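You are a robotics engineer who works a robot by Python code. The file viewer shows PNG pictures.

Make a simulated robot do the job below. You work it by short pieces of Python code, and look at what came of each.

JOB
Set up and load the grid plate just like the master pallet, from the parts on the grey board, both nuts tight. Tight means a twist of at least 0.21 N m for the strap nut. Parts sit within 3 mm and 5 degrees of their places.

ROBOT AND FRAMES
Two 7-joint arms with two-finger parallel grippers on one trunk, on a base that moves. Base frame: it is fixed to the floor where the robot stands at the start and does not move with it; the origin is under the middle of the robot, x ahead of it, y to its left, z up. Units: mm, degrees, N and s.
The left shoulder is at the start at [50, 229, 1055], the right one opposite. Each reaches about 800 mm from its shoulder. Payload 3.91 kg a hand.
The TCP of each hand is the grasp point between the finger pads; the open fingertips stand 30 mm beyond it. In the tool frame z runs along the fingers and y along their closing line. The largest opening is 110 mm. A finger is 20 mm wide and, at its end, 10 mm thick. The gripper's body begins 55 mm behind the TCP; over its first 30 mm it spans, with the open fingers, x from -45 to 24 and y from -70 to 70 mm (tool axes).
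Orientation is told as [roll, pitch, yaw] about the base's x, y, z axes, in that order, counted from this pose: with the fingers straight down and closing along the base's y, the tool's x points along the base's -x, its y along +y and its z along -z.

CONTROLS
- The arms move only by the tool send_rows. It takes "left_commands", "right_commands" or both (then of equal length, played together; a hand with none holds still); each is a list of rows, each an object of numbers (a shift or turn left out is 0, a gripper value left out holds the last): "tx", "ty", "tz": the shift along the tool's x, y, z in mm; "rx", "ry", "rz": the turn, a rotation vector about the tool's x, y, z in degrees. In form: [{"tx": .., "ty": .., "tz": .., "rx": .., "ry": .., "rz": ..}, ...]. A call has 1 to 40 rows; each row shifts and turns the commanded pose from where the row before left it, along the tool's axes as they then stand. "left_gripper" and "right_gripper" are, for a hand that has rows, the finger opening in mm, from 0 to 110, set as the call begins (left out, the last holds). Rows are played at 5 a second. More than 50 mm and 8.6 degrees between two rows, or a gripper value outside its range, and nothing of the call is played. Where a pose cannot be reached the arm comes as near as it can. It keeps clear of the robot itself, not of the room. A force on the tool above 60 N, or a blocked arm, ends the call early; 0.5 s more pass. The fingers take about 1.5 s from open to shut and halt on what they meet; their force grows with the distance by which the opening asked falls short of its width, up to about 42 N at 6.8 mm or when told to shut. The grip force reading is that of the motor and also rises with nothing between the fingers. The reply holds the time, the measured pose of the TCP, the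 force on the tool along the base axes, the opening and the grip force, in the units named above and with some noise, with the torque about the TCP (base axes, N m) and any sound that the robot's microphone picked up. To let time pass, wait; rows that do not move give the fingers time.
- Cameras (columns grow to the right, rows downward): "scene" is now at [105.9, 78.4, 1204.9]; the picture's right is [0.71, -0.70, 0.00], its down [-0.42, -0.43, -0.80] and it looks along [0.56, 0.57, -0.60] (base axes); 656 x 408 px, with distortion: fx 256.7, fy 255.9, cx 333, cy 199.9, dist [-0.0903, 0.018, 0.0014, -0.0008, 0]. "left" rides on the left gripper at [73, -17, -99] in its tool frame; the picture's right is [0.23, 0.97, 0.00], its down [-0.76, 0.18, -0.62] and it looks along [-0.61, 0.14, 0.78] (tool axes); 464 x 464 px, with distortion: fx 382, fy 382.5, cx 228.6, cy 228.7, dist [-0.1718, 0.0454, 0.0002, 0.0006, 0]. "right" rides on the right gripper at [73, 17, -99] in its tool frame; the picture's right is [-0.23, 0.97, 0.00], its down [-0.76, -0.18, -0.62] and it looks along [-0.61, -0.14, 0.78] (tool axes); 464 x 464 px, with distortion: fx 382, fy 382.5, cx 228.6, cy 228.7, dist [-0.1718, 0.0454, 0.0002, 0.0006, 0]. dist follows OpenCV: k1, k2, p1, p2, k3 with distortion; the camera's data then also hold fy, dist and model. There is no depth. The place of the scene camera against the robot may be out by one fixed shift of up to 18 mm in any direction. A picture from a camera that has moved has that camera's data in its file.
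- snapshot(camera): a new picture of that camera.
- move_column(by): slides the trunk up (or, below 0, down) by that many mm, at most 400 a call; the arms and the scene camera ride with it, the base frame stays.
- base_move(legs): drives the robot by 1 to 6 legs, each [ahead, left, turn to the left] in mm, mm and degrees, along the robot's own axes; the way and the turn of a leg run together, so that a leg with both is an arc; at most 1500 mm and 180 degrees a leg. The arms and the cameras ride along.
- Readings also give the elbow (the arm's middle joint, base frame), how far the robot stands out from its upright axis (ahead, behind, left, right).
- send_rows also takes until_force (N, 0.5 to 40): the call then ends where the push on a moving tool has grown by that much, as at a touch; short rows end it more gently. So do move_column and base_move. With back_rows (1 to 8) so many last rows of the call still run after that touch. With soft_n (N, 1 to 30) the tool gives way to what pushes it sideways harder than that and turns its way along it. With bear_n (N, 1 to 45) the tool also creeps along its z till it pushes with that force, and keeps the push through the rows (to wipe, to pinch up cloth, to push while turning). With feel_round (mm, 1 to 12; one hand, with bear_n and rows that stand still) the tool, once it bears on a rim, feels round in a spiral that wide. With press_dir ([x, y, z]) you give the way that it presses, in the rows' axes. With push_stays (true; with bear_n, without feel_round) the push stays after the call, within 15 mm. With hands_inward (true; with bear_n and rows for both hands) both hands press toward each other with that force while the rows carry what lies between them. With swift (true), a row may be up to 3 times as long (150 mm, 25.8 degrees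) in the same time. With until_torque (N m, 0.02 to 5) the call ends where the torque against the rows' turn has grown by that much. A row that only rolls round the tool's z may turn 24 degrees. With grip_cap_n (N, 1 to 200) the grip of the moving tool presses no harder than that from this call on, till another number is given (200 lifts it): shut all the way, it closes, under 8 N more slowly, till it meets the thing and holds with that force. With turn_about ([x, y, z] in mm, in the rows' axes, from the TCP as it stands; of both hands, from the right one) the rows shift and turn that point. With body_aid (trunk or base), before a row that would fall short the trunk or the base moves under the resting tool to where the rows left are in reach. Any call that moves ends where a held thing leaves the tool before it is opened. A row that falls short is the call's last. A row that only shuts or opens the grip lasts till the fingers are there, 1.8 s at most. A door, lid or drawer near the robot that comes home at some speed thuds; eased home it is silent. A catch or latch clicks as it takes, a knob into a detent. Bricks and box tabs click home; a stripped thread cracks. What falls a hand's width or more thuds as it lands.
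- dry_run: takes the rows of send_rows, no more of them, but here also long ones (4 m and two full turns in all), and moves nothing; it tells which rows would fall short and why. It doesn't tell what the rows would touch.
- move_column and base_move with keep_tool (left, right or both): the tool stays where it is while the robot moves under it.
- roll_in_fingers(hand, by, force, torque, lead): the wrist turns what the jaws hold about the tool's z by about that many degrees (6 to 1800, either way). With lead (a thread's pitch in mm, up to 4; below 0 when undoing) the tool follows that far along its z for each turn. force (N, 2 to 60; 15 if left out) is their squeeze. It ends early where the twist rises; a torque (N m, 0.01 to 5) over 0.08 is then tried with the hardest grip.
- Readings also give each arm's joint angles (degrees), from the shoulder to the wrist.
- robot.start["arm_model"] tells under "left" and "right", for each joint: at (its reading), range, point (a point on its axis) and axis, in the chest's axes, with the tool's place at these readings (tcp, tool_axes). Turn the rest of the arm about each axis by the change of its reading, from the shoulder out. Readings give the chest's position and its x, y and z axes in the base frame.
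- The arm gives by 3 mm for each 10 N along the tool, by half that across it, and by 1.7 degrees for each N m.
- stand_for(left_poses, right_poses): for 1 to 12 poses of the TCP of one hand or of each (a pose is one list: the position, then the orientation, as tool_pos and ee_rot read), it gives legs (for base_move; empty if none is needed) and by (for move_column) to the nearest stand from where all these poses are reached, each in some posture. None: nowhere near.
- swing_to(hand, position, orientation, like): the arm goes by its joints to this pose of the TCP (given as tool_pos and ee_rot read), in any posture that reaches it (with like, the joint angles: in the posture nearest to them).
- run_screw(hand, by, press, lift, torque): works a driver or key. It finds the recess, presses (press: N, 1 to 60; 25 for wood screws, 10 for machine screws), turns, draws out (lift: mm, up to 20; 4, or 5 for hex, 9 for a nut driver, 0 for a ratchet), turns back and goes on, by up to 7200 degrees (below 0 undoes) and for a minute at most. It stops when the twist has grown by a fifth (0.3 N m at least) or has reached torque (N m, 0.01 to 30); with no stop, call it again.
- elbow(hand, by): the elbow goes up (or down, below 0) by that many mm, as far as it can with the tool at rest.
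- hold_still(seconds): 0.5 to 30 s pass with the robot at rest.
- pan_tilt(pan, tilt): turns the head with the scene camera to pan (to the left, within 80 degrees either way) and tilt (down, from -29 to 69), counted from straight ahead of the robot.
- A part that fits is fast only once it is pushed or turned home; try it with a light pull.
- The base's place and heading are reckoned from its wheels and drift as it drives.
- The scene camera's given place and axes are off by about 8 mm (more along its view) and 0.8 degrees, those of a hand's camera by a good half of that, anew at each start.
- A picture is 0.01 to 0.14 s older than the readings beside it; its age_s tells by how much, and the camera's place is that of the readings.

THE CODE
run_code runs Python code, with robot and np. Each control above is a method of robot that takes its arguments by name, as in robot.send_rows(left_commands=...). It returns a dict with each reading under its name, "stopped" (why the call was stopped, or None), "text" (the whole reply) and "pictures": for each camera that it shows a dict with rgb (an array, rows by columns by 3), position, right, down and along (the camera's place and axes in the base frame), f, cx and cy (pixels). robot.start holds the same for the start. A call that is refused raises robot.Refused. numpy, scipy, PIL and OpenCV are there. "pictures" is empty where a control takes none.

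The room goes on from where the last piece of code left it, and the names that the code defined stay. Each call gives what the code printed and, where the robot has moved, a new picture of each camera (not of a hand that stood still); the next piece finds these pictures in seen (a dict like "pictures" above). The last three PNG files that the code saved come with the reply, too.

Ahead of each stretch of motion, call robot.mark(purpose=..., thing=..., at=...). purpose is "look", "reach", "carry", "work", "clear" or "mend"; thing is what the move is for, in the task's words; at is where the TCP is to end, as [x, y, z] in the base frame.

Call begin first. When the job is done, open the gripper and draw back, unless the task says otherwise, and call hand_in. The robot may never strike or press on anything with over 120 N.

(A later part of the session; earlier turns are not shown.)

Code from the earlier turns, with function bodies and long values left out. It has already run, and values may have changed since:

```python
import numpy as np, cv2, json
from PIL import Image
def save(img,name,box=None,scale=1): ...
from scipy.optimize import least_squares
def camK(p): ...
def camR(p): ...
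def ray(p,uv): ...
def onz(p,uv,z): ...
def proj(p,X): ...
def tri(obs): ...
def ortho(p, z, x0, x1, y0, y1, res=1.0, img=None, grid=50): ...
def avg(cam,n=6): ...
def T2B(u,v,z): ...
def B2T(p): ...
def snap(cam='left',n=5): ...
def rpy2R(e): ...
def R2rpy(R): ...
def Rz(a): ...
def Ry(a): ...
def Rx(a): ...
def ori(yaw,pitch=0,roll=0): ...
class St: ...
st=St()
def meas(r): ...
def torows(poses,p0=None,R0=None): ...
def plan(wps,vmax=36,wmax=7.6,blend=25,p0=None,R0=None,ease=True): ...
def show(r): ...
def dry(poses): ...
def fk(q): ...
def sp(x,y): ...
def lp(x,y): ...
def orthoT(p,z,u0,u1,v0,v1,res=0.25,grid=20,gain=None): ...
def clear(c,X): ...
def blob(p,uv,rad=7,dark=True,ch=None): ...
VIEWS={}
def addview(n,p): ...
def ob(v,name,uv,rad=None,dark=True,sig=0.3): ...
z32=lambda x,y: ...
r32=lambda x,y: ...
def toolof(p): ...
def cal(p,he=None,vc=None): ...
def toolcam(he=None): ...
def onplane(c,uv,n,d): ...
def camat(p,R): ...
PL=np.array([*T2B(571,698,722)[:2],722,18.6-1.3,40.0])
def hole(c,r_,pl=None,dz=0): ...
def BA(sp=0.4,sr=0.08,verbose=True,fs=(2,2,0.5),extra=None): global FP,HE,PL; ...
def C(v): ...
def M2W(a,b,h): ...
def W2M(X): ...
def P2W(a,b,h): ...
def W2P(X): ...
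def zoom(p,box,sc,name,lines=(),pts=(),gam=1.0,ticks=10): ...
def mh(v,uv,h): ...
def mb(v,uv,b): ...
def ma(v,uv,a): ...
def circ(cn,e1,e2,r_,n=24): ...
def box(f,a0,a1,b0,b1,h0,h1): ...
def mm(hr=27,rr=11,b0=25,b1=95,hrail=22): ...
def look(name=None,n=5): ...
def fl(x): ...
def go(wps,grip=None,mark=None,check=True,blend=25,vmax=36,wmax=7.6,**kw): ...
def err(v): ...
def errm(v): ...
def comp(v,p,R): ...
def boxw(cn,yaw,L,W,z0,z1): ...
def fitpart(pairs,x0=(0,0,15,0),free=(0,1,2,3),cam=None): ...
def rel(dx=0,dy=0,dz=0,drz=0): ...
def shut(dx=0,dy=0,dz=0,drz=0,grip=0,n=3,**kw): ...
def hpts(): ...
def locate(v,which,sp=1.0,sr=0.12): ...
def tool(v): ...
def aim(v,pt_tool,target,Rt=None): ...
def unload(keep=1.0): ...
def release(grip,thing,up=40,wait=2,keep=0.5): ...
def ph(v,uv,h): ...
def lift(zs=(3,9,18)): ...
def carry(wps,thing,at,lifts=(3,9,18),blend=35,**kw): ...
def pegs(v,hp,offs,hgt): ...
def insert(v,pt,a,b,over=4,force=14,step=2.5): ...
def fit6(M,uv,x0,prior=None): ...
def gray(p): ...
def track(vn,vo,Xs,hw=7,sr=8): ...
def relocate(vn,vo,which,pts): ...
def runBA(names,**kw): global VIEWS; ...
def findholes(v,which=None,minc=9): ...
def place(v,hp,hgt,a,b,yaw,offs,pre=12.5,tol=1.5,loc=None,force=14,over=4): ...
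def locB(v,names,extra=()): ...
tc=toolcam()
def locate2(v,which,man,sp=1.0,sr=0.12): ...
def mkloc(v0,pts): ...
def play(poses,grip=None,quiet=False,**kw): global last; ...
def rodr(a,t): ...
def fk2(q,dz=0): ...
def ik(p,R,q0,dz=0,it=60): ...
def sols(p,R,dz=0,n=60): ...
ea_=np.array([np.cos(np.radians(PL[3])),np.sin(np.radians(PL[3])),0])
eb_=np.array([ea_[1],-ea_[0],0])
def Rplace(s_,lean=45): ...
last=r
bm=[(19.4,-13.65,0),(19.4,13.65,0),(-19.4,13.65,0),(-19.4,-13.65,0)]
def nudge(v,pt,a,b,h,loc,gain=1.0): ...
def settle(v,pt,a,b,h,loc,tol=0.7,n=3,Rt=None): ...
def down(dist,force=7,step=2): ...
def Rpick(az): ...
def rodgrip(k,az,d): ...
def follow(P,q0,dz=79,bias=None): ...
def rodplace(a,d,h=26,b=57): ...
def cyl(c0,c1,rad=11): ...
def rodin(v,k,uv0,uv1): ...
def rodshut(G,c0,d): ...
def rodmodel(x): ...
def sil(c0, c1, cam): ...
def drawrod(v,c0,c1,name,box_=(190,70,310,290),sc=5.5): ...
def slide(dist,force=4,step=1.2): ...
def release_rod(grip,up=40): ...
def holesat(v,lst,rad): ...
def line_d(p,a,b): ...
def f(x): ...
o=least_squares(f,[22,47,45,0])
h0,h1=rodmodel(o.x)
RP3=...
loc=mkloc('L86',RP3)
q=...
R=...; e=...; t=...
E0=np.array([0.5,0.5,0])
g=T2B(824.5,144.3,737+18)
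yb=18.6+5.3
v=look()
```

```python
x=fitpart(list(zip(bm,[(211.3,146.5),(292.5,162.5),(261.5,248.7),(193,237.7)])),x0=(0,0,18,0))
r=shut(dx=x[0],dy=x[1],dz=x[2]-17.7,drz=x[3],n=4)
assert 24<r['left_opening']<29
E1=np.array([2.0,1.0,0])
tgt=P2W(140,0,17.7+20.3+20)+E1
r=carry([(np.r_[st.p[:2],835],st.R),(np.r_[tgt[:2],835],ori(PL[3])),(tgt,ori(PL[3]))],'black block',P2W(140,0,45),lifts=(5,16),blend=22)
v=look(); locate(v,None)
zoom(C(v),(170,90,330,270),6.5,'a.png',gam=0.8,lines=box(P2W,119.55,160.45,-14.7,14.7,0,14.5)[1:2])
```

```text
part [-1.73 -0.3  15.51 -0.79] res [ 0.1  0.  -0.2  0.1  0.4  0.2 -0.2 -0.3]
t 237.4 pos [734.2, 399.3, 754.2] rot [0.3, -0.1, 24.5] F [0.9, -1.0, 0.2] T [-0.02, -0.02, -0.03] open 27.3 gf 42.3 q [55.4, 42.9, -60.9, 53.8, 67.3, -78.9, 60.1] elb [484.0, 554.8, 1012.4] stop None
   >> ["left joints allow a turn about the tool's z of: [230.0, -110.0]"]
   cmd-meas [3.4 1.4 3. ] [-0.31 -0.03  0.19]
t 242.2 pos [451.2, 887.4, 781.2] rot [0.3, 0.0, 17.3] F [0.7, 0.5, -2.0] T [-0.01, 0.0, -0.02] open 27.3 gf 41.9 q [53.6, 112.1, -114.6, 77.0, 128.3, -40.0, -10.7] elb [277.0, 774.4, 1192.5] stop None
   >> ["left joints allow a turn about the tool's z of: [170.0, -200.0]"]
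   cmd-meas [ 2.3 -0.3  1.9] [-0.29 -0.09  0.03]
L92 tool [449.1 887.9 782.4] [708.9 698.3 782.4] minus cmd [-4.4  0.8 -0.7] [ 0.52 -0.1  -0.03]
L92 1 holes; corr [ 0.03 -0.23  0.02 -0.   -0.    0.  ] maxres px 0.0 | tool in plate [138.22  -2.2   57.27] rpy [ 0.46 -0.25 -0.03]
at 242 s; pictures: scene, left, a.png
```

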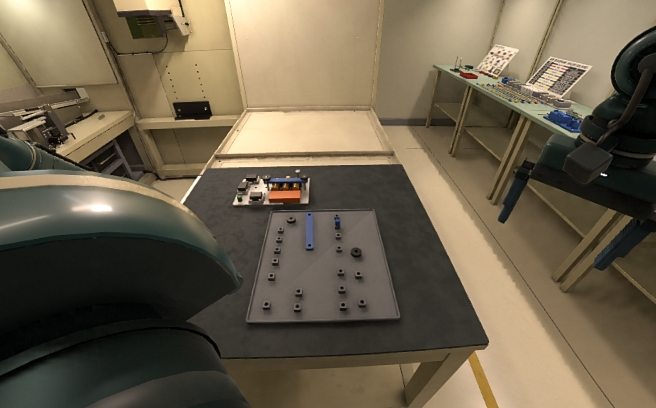

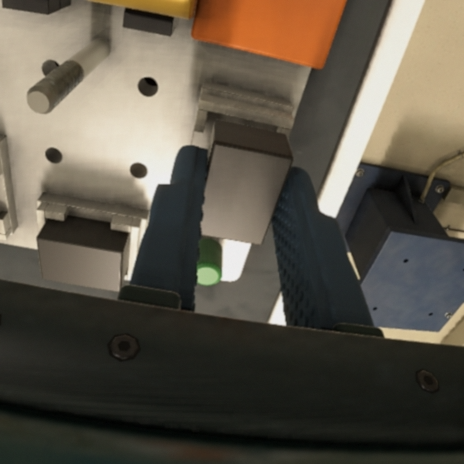

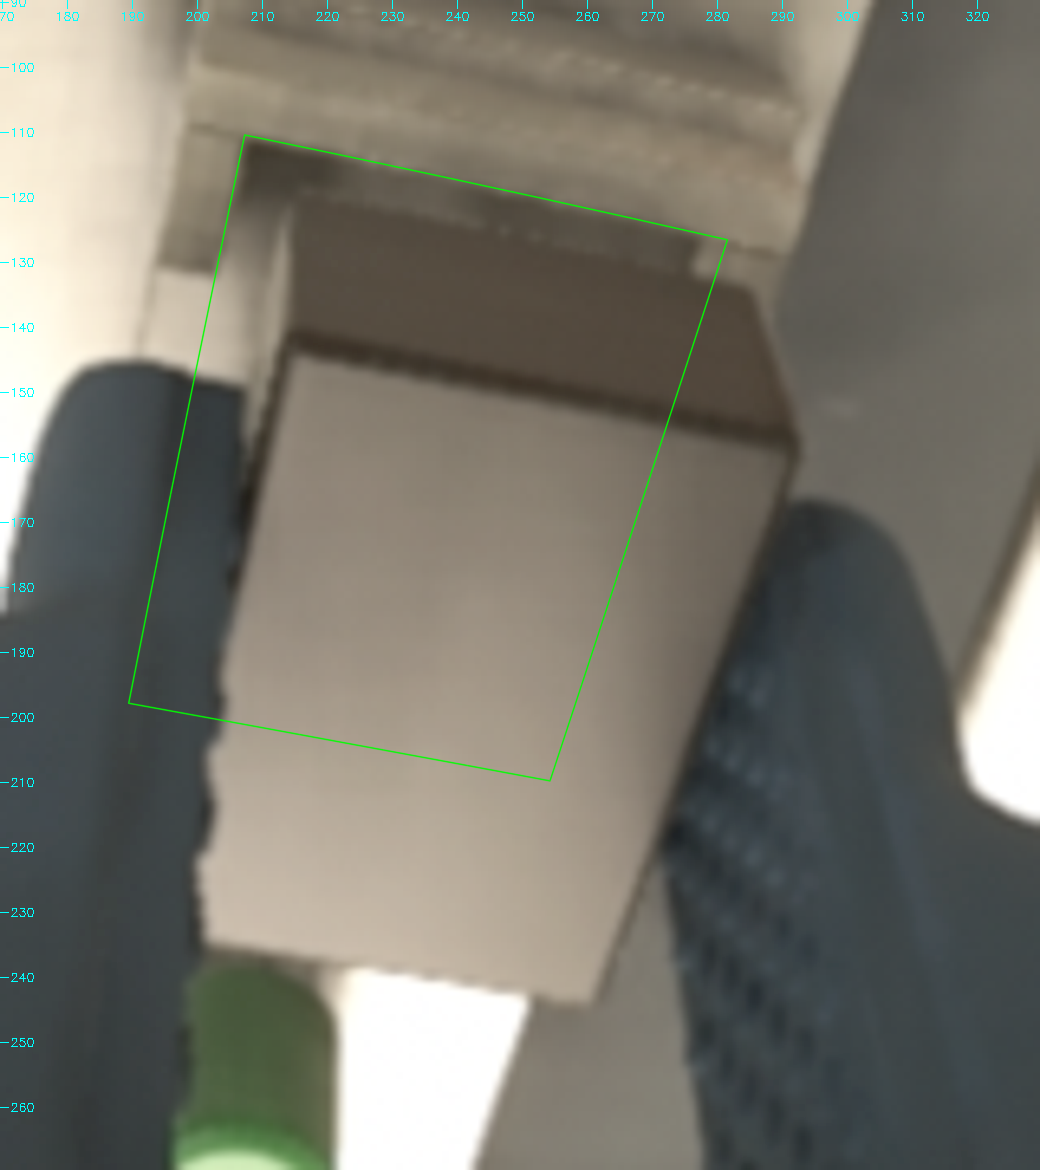

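```python
import inspect
print(st.p, W2P(st.p) if callable(W2P) else None)
```

```text
[453.51 887.1  783.11] [142.2   -0.36  58.  ]
at 242 s; pictures: none, as the robot has not moved
```

```python
v='L92'
print(VIEWS[v].keys())
hp=fitpart(list(zip(bm[:3],[(213.3,141.5),(293,158),(261.5,244.3)])),x0=(0,0,18,0))
pt=np.array([hp[0],hp[1],hp[2]+20.3])
man=holesat(v,[(3,1),(4,1),(4,2)],8)
print(man)
t,R=locate2(v,None,man)
print(W2P(t+R@pt))
zoom(C(v),(0,0,464,464),2,'a.png',pts=[hole(3,1),hole(4,1),hole(4,2),hole(3,2),P2W(108,60,60),P2W(93.6,25.8,21.3),P2W(93.6,-19.5,21.3),P2W(115.65,18.5,14.5),t+R@pt],ticks=50)
print(bm)
```

```text
dict_keys(['position', 'right', 'down', 'along', 'f', 'cx', 'cy', 'fy', 'dist', 'model', 'age_s', 'rgb', 'spread', 'r', 'cmd', 'open', 'reply'])
part [-0.95 -0.21 17.58 -0.09] res [-0.1 -0.2 -0.   0.3  0.1 -0.1]
[((120, 40, 0), array([148.68,  83.41]), 0.3), ((160, 40, 0), array([137.75, 170.15]), 0.3), ((160, 80, 0), array([ 53.44, 155.25]), 0.3)]
L92 0 holes 3 pts; corr [ 1.47 -0.42 -2.01  0.01  0.06 -0.03] maxres px 1.7 | tool in plate [139.54  -1.59  55.24] rpy [ 0.49 -0.19 -0.07]
[140.62  -1.7   17.37]
[(19.4, -13.65, 0), (19.4, 13.65, 0), (-19.4, 13.65, 0), (-19.4, -13.65, 0)]
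at 242 s; pictures: a.png
```

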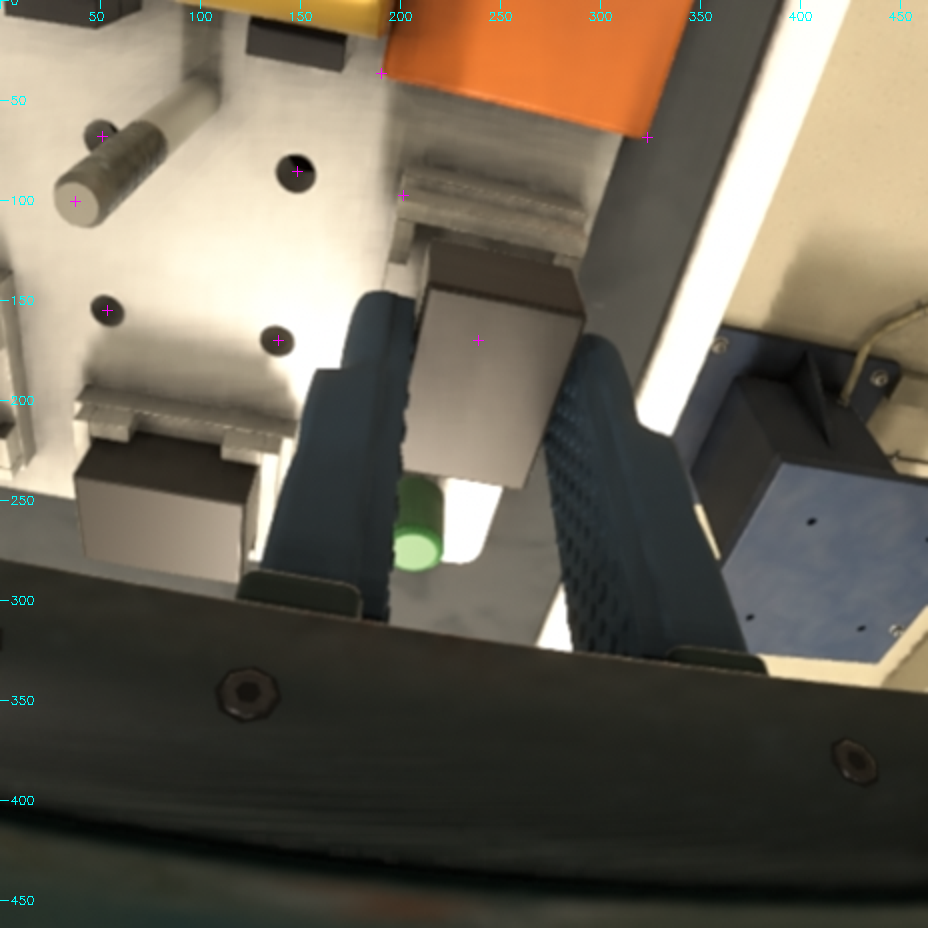

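```python
zoom(C(v),(0,0,200,200),4.5,'a.png',pts=[hole(3,1),hole(4,1),hole(4,2),hole(3,2),P2W(108,60,60),P2W(93.6,25.8,21.3)],ticks=10)
zoom(C(v),(170,10,340,180),5,'b.png',pts=[P2W(93.6,25.8,21.3),P2W(93.6,-19.5,21.3),P2W(115.65,18.5,14.5),P2W(115.65,-18.5,14.5)],ticks=10)
print(sorted(VIEWS.keys())[-15:])
```

```text
['L8', 'L80', 'L81', 'L82', 'L83', 'L84', 'L85', 'L86', 'L87', 'L88', 'L89', 'L9', 'L90', 'L91', 'L92']
at 242 s; pictures: a.png, b.png
```

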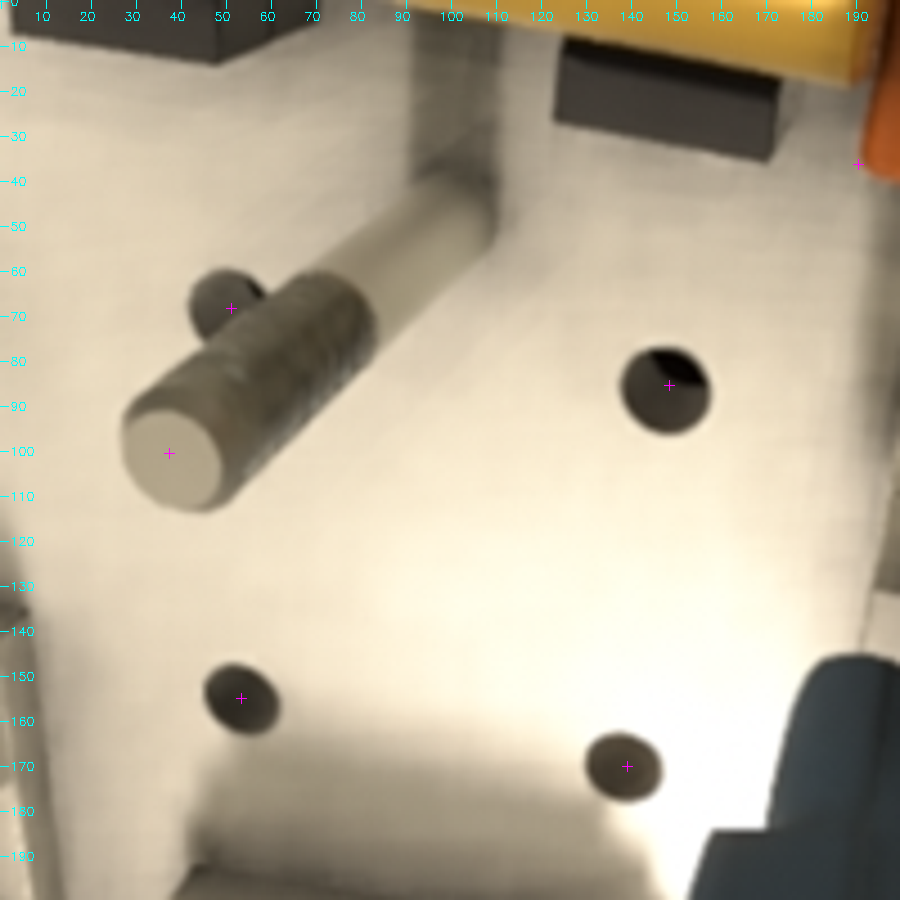

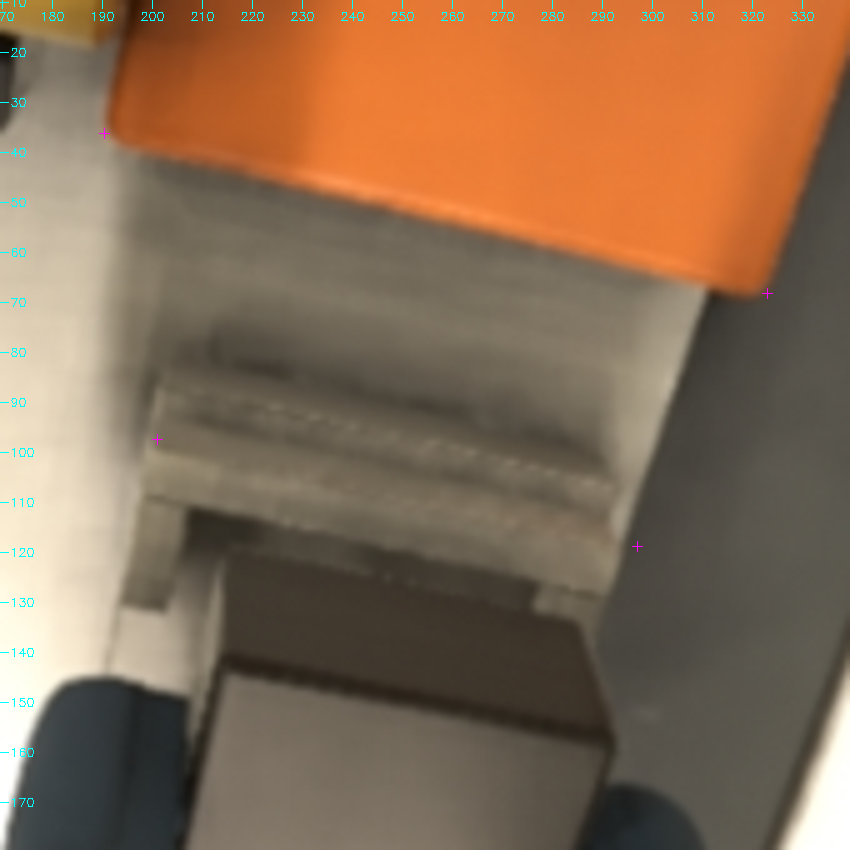

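```python
man=[((120,40,0),(147.6,86.4),0.3),((160,40,0),(137.9,170.1),0.3),((160,80,0),(53.4,155.1),0.3),((120,80,0),(50.5,68.2),0.5),((108,60,60),(38,101.7),0.6),((93.6,25.8,21.3),(190.6,37.6),1),((93.6,-19.5,21.3),(322.8,69.2),1)]
t,R=locate2(v,None,man)
print(W2P(t+R@pt))
c=C(v)
for uv in [(198.5,101),(291.5,121),(197.5,108),(290,128.5),(193.8,130.5),(202,131.5),(207,111),(277,126)]:
    print(uv,ph(v,uv,14.5))
for uv in [(214,121),(285.5,134)]:
    print(uv,ph(v,uv,W2P(t+R@pt)[2]))
zoom(C(v),(170,70,310,180),6,'b.png',ticks=10,gam=0.7)
```

```text
L92 0 holes 7 pts; corr [ 0.54 -0.39 -1.09  0.05  0.03  0.07] maxres px 1.9 | tool in plate [138.66  -1.89  56.16] rpy [ 0.52 -0.23  0.03]
[139.77  -2.03  18.28]
(198.5, 101) [116.69  18.85  14.5 ]
(291.5, 121) [116.49 -17.27  14.5 ]
(197.5, 108) [119.46  18.72  14.5 ]
(290, 128.5) [119.59 -17.67  14.5 ]
(193.8, 130.5) [128.76  18.46  14.5 ]
(202, 131.5) [128.5   15.28  14.5 ]
(207, 111) [119.86  15.01  14.5 ]
(277, 126) [119.78 -12.44  14.5 ]
(214, 121) [121.67  11.84  18.28]
(285.5, 134) [120.68 -15.67  18.28]
at 242 s; pictures: b.png
```

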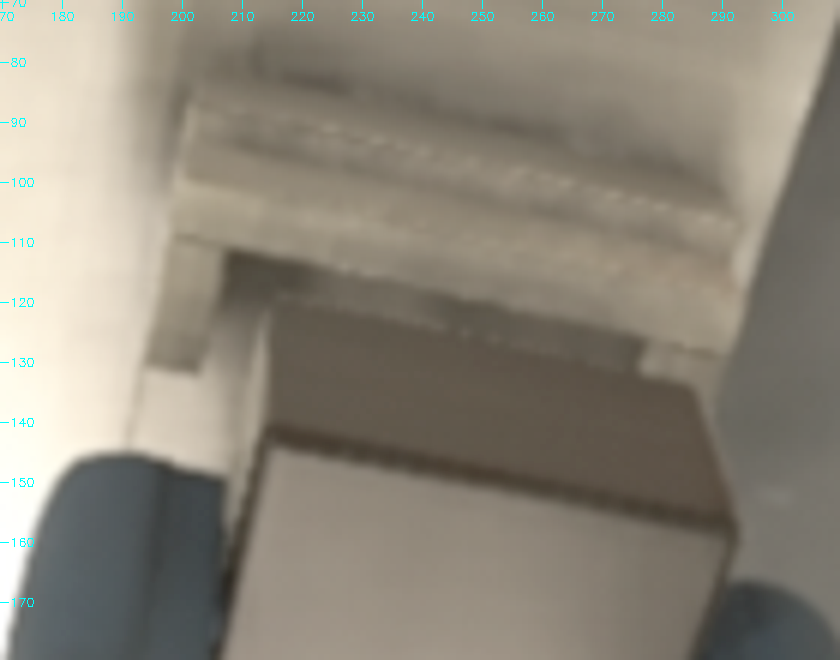

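```python
robot.mark(purpose='carry',thing='black block',at=fl(P2W(140,0,45.5)))
loc=mkloc('L92',[(108,60,60),(93.6,25.8,21.3),(93.6,-19.5,21.3),(116.69,18.85,14.5),(160,40,0),(160,80,0),(120,40,0),(120,80,0)])
v,e=settle('L92',pt,140.2,0.5,16.5,loc,n=1)
zoom(C(v),(170,70,330,200),5.5,'b.png',ticks=10,gam=0.7)
```

```text
point [139.77  -2.03  18.28]
L93 tool [450.6 884.9 781.6] [709.3 695.  781.6] minus cmd [-4.   0.1  0.3] [ 0.53  0.01 -0.15]
L93 1 holes 6 pts; corr [ 0.48  0.42 -0.95 -0.07 -0.12  0.05] maxres px 6.9 | tool in plate [139.37   0.63  55.59] rpy [ 0.41 -0.24 -0.11]
point [140.48   0.57  17.72]
at 243 s; pictures: scene, b.png
```

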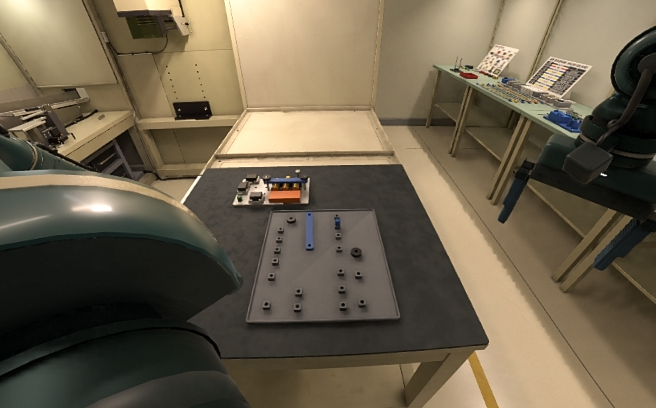

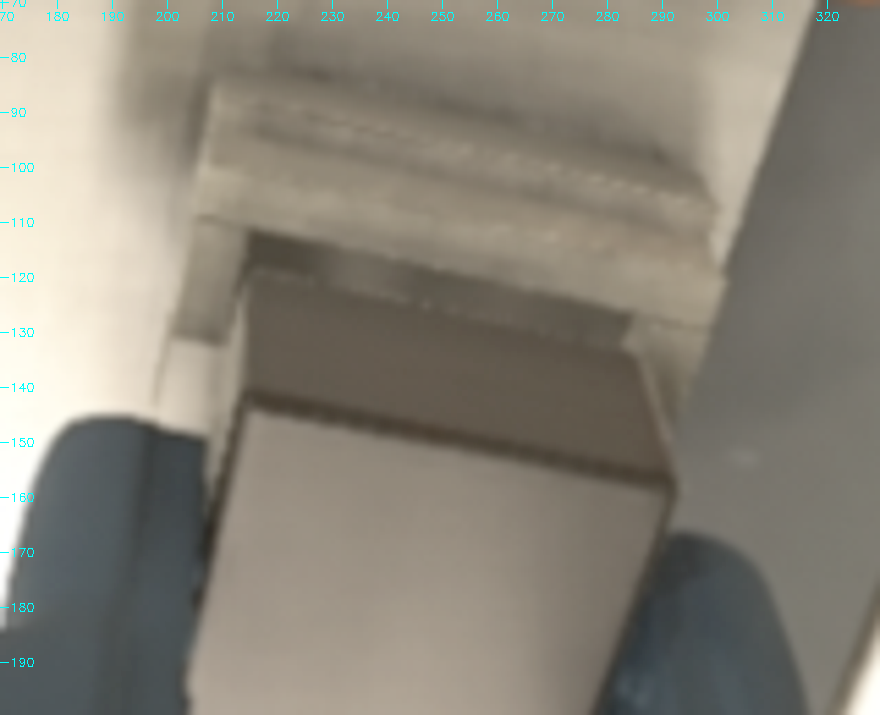

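```python
for uv in [(214.3,111.3),(284.5,126.8),(210,131.5),(201,130.3),(205.5,108.5),(298.5,129.3),(282,132)]:
    print(uv,ph(v,uv,14.5))
for uv in [(215,119),(285.5,134)]:
    print(uv,ph(v,uv,e[2]))
X,uv=VIEWS[v]['pts']; print(np.c_[[W2P(x) for x in X],proj(C(v),X)-uv])
```

```text
(214.3, 111.3) [119.85  14.89  14.5 ]
(284.5, 126.8) [119.93 -12.66  14.5 ]
(210, 131.5) [128.26  14.85  14.5 ]
(201, 130.3) [128.51  18.34  14.5 ]
(205.5, 108.5) [119.47  18.32  14.5 ]
(298.5, 129.3) [119.64 -18.27  14.5 ]
(282, 132) [122.24 -12.36  14.5 ]
(215, 119) [121.5   14.19  17.72]
(285.5, 134) [121.41 -13.11  17.72]
[[120.    40.     0.     0.08   0.12]
 [ 93.59  25.8   21.3    6.88   0.14]
 [ 93.59 -19.5   21.3   -0.73  -0.54]
 [159.99  40.     0.    -0.12   0.07]
 [159.99  79.99   0.     0.17   0.15]
 [119.99  40.     0.    -0.19   0.04]
 [119.99  79.99   0.    -0.49  -0.17]]
at 243 s; pictures: none, as the robot has not moved
```

```python
p0=st.p.copy(); d=-0.5*ea_-0.3*eb_
P=[(p0+d*min(1,z/2)+[0,0,-z],st.R) for z in np.arange(2,15,2.)]
r=play(P,until_force=7)
v=look(); loc(v); t,R=tool(v); print(W2P(t+R@pt))
zoom(C(v),(150,50,350,260),4.2,'b.png',ticks=10,gam=0.7)
```

```text
t 244.5 pos [453.4, 883.9, 776.7] rot [0.3, -0.2, 17.3] F [0.0, -0.3, 0.4] T [-0.03, -0.03, -0.01] open 27.3 gf 42.1 q [53.8, 111.4, -115.2, 76.9, 128.5, -39.3, -10.3] elb [284.9, 775.1, 1191.5] stop stopped in row 6 (left hand): the force on the tool changed by as much as was asked; the commanded pose now lies on the row's line, as far along as the tool got
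   >> ["left joints allow a turn about the tool's z of: [170.0, -200.0]", "stopped in row 6 (left hand): the force on the tool changed by as much as was asked; the commanded pose now lies on the row's line, as far along as the tool got"]
   cmd-meas [0. 0. 0.] [0. 0. 0.]
L94 tool [452.5 885.  777.2] [711.1 694.5 777.2] minus cmd [-0.9  1.1  0.5] [ 0.15 -0.03  0.04]
L94 1 holes 5 pts; corr [-0.91 -0.54 -0.47  0.   -0.03  0.01] maxres px 1.0 | tool in plate [139.55   1.56  51.61] rpy [ 0.43 -0.3   0.02]
[140.7    1.49  13.73]
at 245 s; pictures: scene, left, b.png
```

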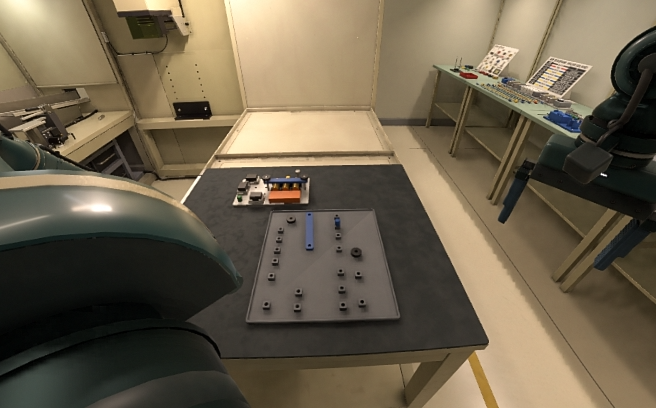

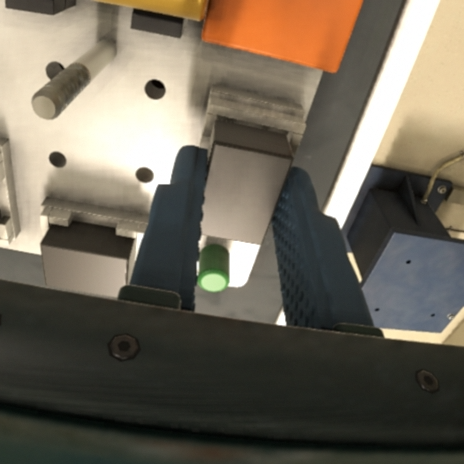

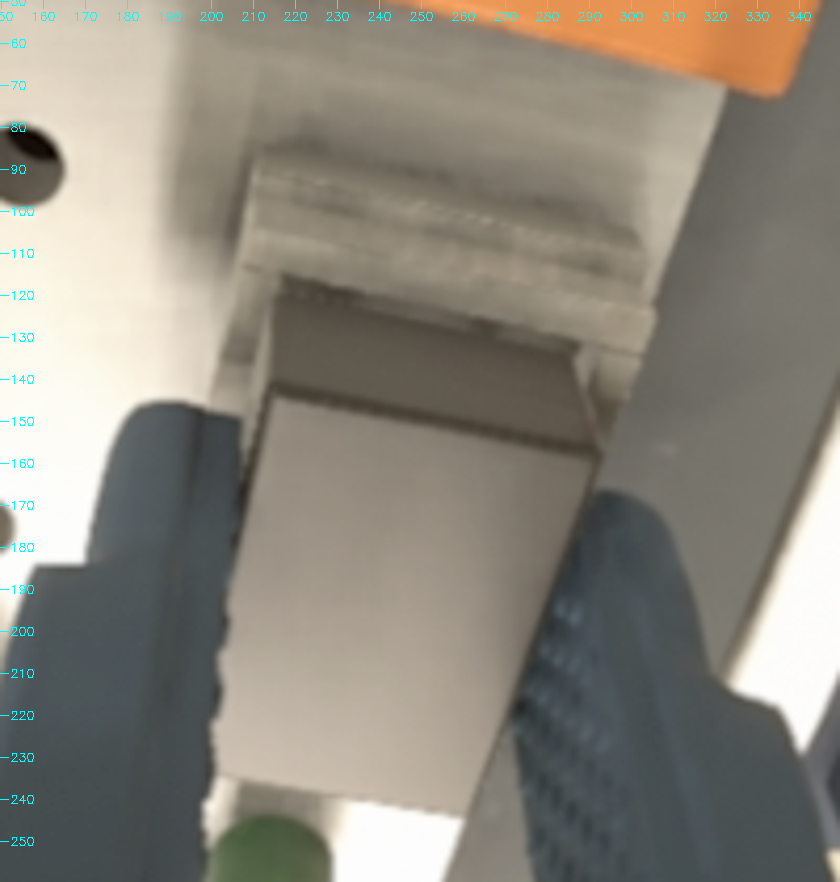

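```python
q=aim(v,pt,P2W(140.1,0.1,14.6))
play([q,q],quiet=True); show(last)
v=look(); loc(v); t,R=tool(v); e=W2P(t+R@pt); print(e)
zoom(C(v),(150,50,350,260),4.2,'b.png',ticks=10,gam=0.7)
```

```text
t 245.0 pos [453.2, 885.1, 777.8] rot [0.4, -0.1, 17.2] F [1.1, 0.2, -1.5] T [0.0, 0.02, 0.0] open 27.3 gf 42.2 q [53.8, 111.4, -115.2, 76.7, 128.5, -39.5, -10.5] elb [278.9, 774.2, 1190.8] stop None
   >> ["left joints allow a turn about the tool's z of: [170.0, -200.0]"]
L95 tool [451.6 885.  777.3] [710.3 694.7 777.3] minus cmd [-0.8 -0.  -0.3] [ 0.2  -0.02 -0.06]
L95 1 holes 5 pts; corr [-0.38  0.54 -0.45  0.01 -0.03  0.05] maxres px 0.6 | tool in plate [139.55   0.45  51.74] rpy [ 0.48 -0.31 -0.04]
[140.71   0.34  13.87]
at 245 s; pictures: scene, b.png
```

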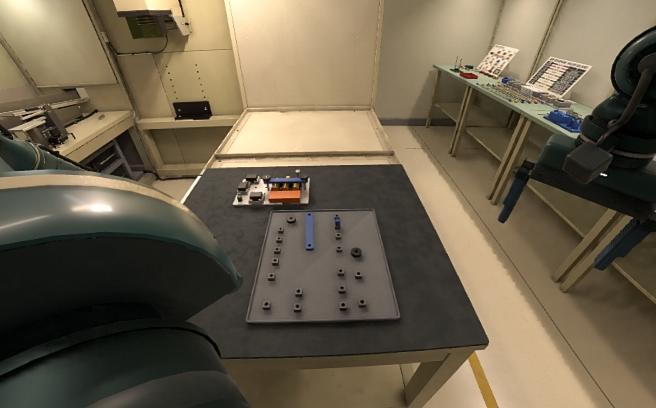

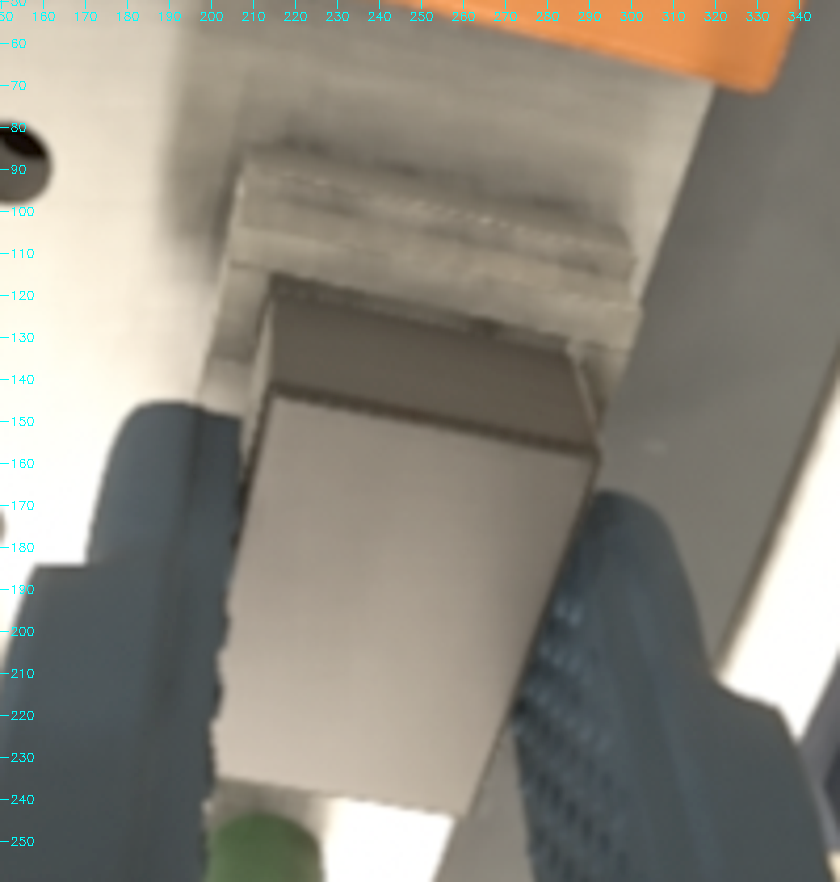

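```python
p0=st.p.copy(); d=-0.9*ea_-0.2*eb_
P=[(p0+d,st.R)]+[(p0+d+[0,0,-z],st.R) for z in np.arange(1.5,12,2.)]
r=play(P,until_force=7)
v=look(); loc(v); t,R=tool(v); e=W2P(t+R@pt); print(e)
zoom(C(v),(150,50,350,260),4.2,'b.png',ticks=10,gam=0.7)
```

```text
t 246.4 pos [451.5, 886.5, 776.9] rot [0.3, 0.0, 17.3] F [-0.3, 0.4, 0.8] T [-0.06, 0.01, -0.04] open 27.3 gf 42.0 q [53.9, 111.5, -115.5, 76.8, 128.7, -39.4, -10.6] elb [280.5, 777.0, 1188.8] stop stopped in row 4 (left hand): the force on the tool changed by as much as was asked; the commanded pose now lies on the row's line, as far along as the tool got
   >> ["left joints allow a turn about the tool's z of: [170.0, -200.0]", "stopped in row 4 (left hand): the force on the tool changed by as much as was asked; the commanded pose now lies on the row's line, as far along as the tool got"]
   cmd-meas [0. 0. 0.] [0. 0. 0.]
L96 tool [450.6 884.6 778.4] [709.2 694.7 778.4] minus cmd [-0.9 -1.9  1.5] [ 0.22 -0.09 -0.05]
L96 1 holes 6 pts; corr [-0.7   0.73 -1.61  0.07  0.03  0.08] maxres px 8.5 | tool in plate [138.22   0.22  51.72] rpy [ 0.56 -0.14 -0.  ]
[139.27   0.05  13.84]
at 246 s; pictures: scene, b.png
```

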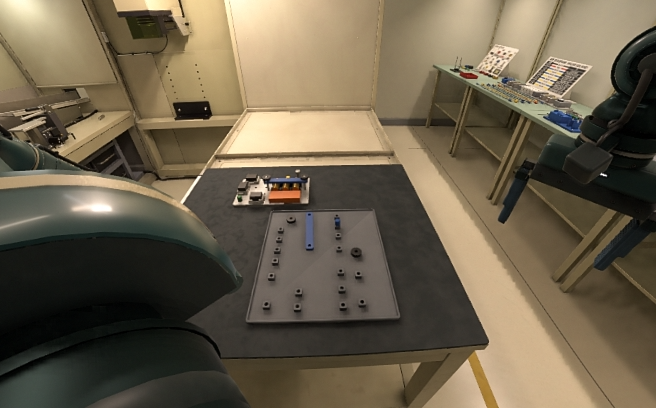

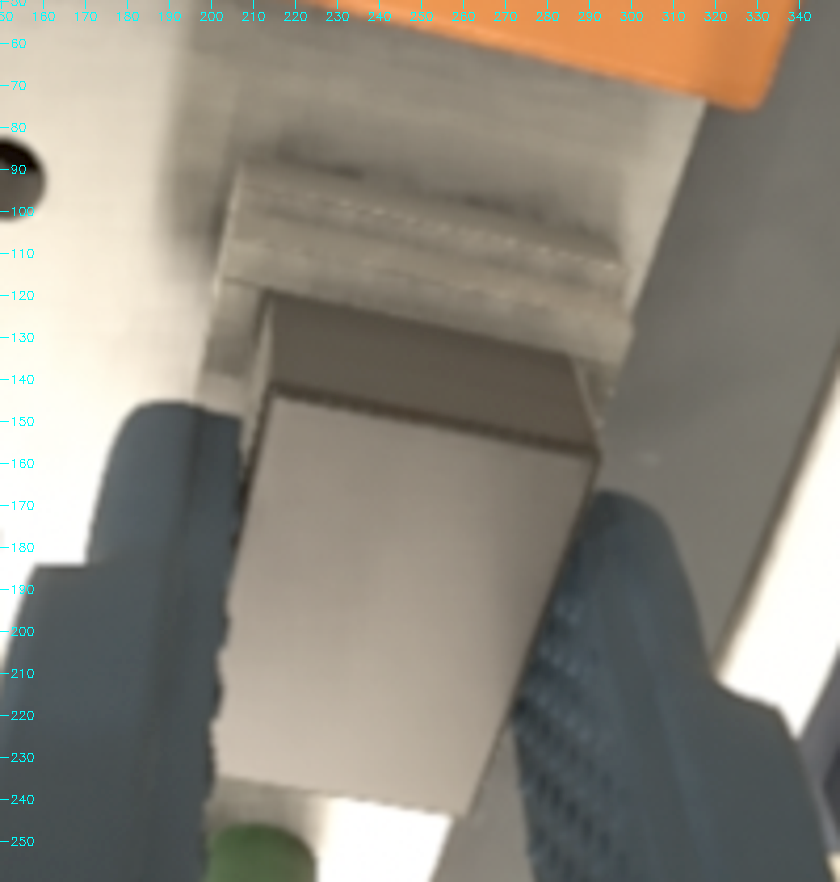

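```python
robot.mark(purpose='carry',thing='black block',at=fl(P2W(139,0,45.5)))
r=robot.send_rows(left_commands=[{},{}],bear_n=7,feel_round=2); last=r; st.p,st.R=meas(r); print(r['text'])
v=look(); loc(v); t,R=tool(v); e=W2P(t+R@pt); print(e)
zoom(C(v),(150,50,350,260),4.2,'b.png',ticks=10,gam=0.7)
```

```text
clock: 251.5
left_tool_pos: [452.9, 886.7, 769.6]
left_ee_rot: [0.1, -0.1, 17.3]
left_force: [0.4, -0.5, -0.5]
left_mean force: [0.29, -1.66, 3.58]
left_wrist_torque: [0.01, -0.03, -0.07]
left_opening: 27.3
left_finger_force: 41.5
left_joint angles: [55.4, 110.3, -117.5, 75.1, 130.3, -39.2, -12.1]
left_elbow: [285.6, 774.2, 1184.5]
right_tool_pos: [491.3, 90.7, 1065.4]
right_ee_rot: [-0.1, 0.0, -28.7]
right_force: [0.1, 0.4, 0.3]
right_mean force: [-0.05, -0.03, 0.04]
right_wrist_torque: [-0.05, 0.01, 0.0]
right_opening: 109.9
right_finger_force: 0.1
right_joint angles: [93.6, 4.5, -72.8, 73.4, -91.6, 107.8, -110.8]
right_elbow: [263.1, -78.1, 1162.2]
left joints allow a turn about the tool's z of: [170.0, -200.0]
the left tool went since the first touch: [1.9, 0.9, -6.9]
trunk travel left (down, up): [-360.0, 143.0]
robot x, y, heading: [60.7, 296.3, -29.1]
stands out: [525.0, 295.0, 760.0, 301.0]
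chest position: [58.1, 300.8, 1138.9]
chest axes: [[0.8764, -0.4816, -0.0001], [0.4816, 0.8764, 0.0001], [0.0, -0.0002, 1.0]]
head pan, tilt: [45.6, 37.0]
stopped in row 2 (left hand): it sank and bears again, or is held from two sides; the commanded pose is now the measured one
L97 tool [450.6 887.5 771.1] [710.1 697.4 771.1] minus cmd [-2.3  0.8  1.5] [-0.01 -0.04  0.11]
L97 1 holes 4 pts; corr [ 0.71 -0.35 -1.41  0.01 -0.04  0.03] maxres px 0.2 | tool in plate [140.06  -1.03  44.57] rpy [ 0.08 -0.17  0.11]
[141.13  -0.88   6.7 ]
at 252 s; pictures: scene, left, b.png
```

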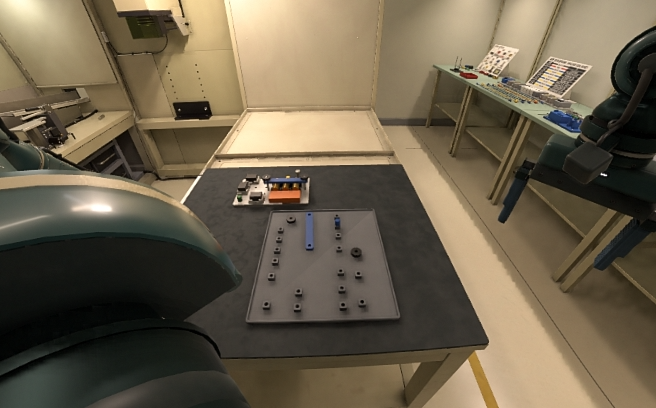

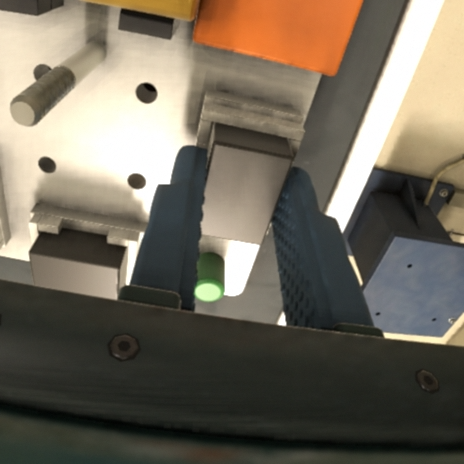

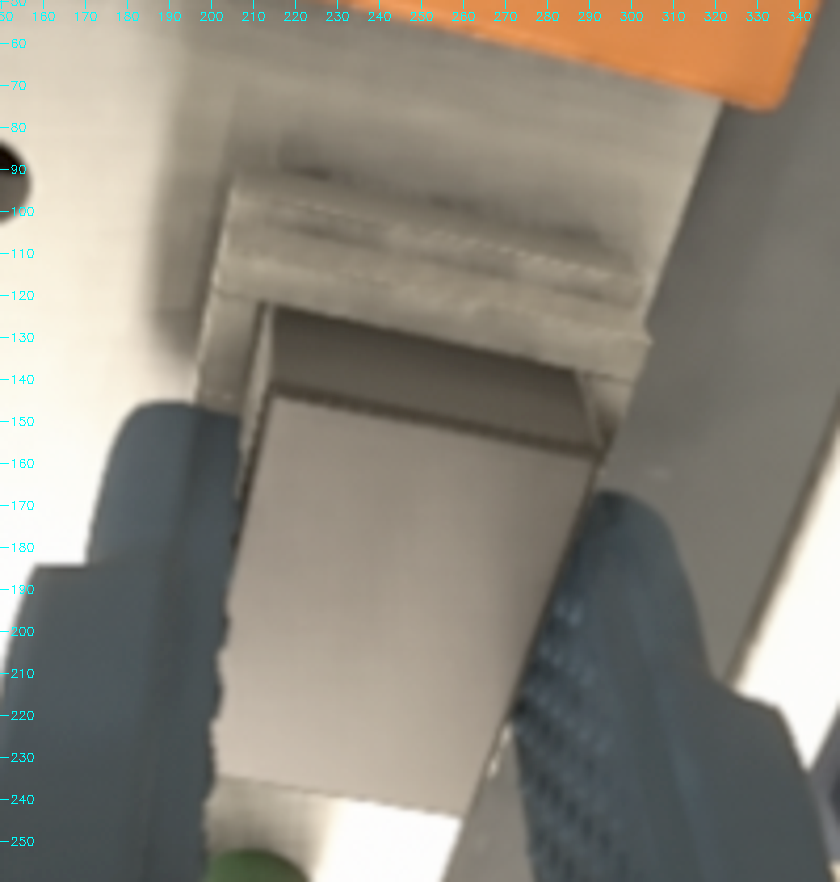

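```python
release(40,'black block',up=40)
v=look(); locate(v,None)
zoom(C(v),(0,0,464,330),2,'a.png',ticks=50)
# earlier views of the strap and of the master's strap
for k,p in VIEWS.items():
    try:
        c=C(k)
    except Exception: c=p
    for nm,X in [('strap',T2B(848.5,280.7,728)),('nutL',T2B(895,341.4,731)),('nutR',T2B(751,147.2,731))]:
        d=X-np.array(c['position']); 
        if d@np.array(c['along'])>0:
            uv=proj(c,X)
            if 0<uv[0]<464 and 0<uv[1]<300 and np.linalg.norm(d)<330 and (d@np.array(c['along']))/np.linalg.norm(d)>0.72: print(k,nm,uv.round(),round(np.linalg.norm(d)))
```

```text
t 253.4 pos [453.3, 886.8, 808.4] rot [0.1, -0.1, 17.3] F [0.2, -0.7, -0.6] T [0.0, 0.02, -0.01] open 40.0 gf 0.1 q [51.9, 115.7, -109.3, 79.1, 126.4, -43.8, -9.7] elb [264.5, 774.9, 1208.1] stop None
   >> ["left joints allow a turn about the tool's z of: [170.0, -200.0]"]
   cmd-meas [-0.4 -0.1  1.2] [0. 0. 0.]
L98 tool [451.  887.8 810.5] [710.6 697.5 810.5] minus cmd [-1.9  1.1  0.9] [0.06 0.04 0.01]
L98 1 holes; corr [ 0.05  0.52  0.    0.01 -0.   -0.  ] maxres px 0.0 | tool in plate [140.19  -2.21  85.35] rpy [ 0.17 -0.08 -0.02]
L2 nutL [127.   9.] 327
L5 nutR [170. 267.] 303
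L7 nutR [193. 263.] 271
L13 nutR [116. 197.] 166
L27 strap [ 35. 286.] 222
L32 strap [ 19. 159.] 168
L32 nutL [154. 273.] 182
L47 strap [395. 258.] 197
L72 nutR [441. 220.] 251
L78 strap [261.  61.] 111
L85 nutR [19. 32.] 107
at 253 s; pictures: scene, left, a.png
```

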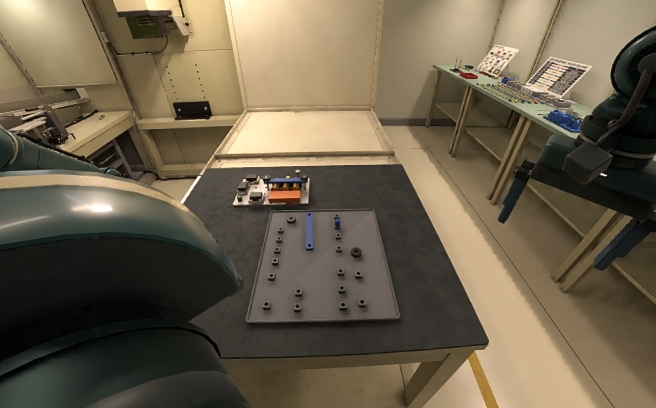

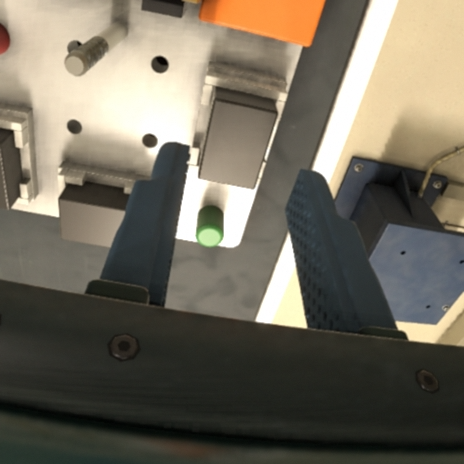

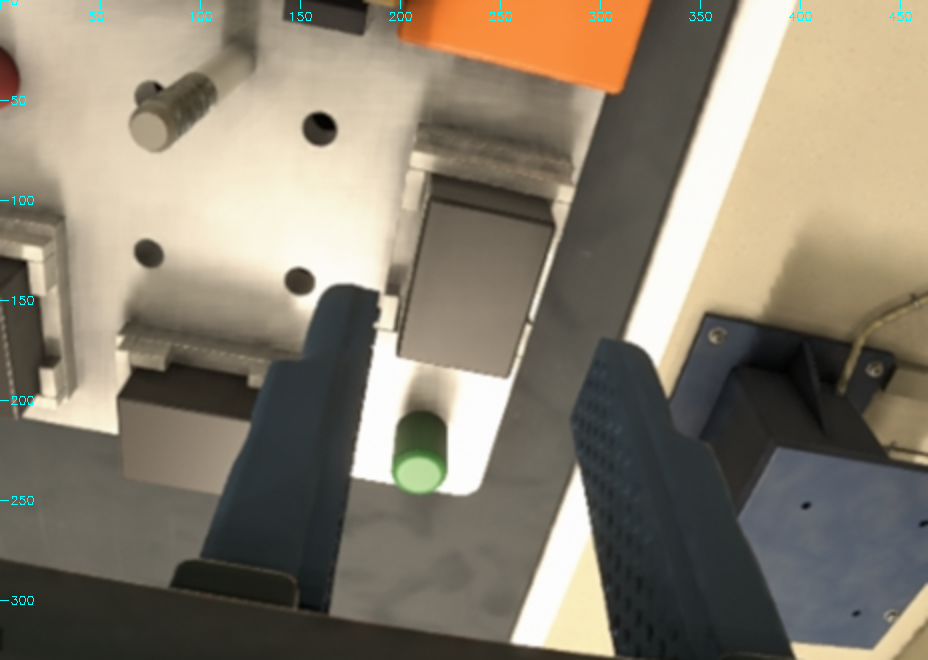

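```python
ims=[]
for k in ['L78','L32','L47','L85']:
    ims.append(zoom(C(k),(0,0,464,330),1.5,None,ticks=50,gam=0.7,pts=[T2B(779.9,277.9,727.7),T2B(917.1,283.5,727.7),T2B(895,341.4,731),T2B(751,147.2,731)] if k!='L85' else [T2B(751,147.2,731)]))
Image.fromarray(np.vstack([np.hstack(ims[:2]),np.hstack(ims[2:])])).save('a.png')
s=snap('scene',8)
zoom(s,(225,165,385,275),7,'b.png',ticks=10,gam=0.7)
print(tc if not callable(tc) else '')
```

```text
{'position': array([ 72.16, -20.71, -96.74]), 'right': array([0.22, 0.97, 0.  ]), 'down': array([-0.77,  0.18, -0.62]), 'along': array([-0.6 ,  0.14,  0.79]), 'f': 382.0, 'cx': 228.6, 'cy': 228.7, 'fy': 382.5, 'dist': array([-0.17,  0.05,  0.  ,  0.  ,  0.  ]), 'model': 'radial', 'age_s': 0.032, 'rgb': array([[[ 71,  70,  62],
        [ 72,  70,  62],
        [ 72,  70,  62],
        ...,
        [105, 103,  92],
        [106, 103,  93],
        [106, 103,  92]],

       [[ 70,  69,  61],
        [ 71,  70,  62],
        [ 72,  70,  62],
        ...,
        [106, 103,  93],
        [105, 103,  92],
        [106, 103,  92]],

       [[ 71,  70,  62],
        [ 70,  69,  62],
        [ 71,  70,  62],
        ...,
        [106, 103,  93],
        [105, 103,  92],
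        [106, 103,  92]],

       ...,

       [[ 38,  47,  38],
        [ 38,  47,  38],
        [ 38,  47,  38],
        ...,
        [ 46,  51,  42],
        [ 46,  52,  44],
        [ 47,  52,  44]],

       [[ 37,  46,  38],
        [ 38,  46,  38],
        [ 38,  47,  38],
        ...,
        [ 47,  52,  43],
        [ 47,  52,  44],
        [ 48,  53,  45]],

       [[ 37,  46,  37],
        [ 37,  46,  37],
        [ 38,  46,  38],
        ...,
        [ 47,  52,  43],
        [ 48,  53,  45],
        [ 49,  53,  45]]], shape=(464, 464, 3), dtype=uint8), 'spread': array([0., 0., 0.]), 'r': {'stopped': None, 'text': 'taken', 'taken': ''}}
at 253 s; pictures: a.png, b.png
```

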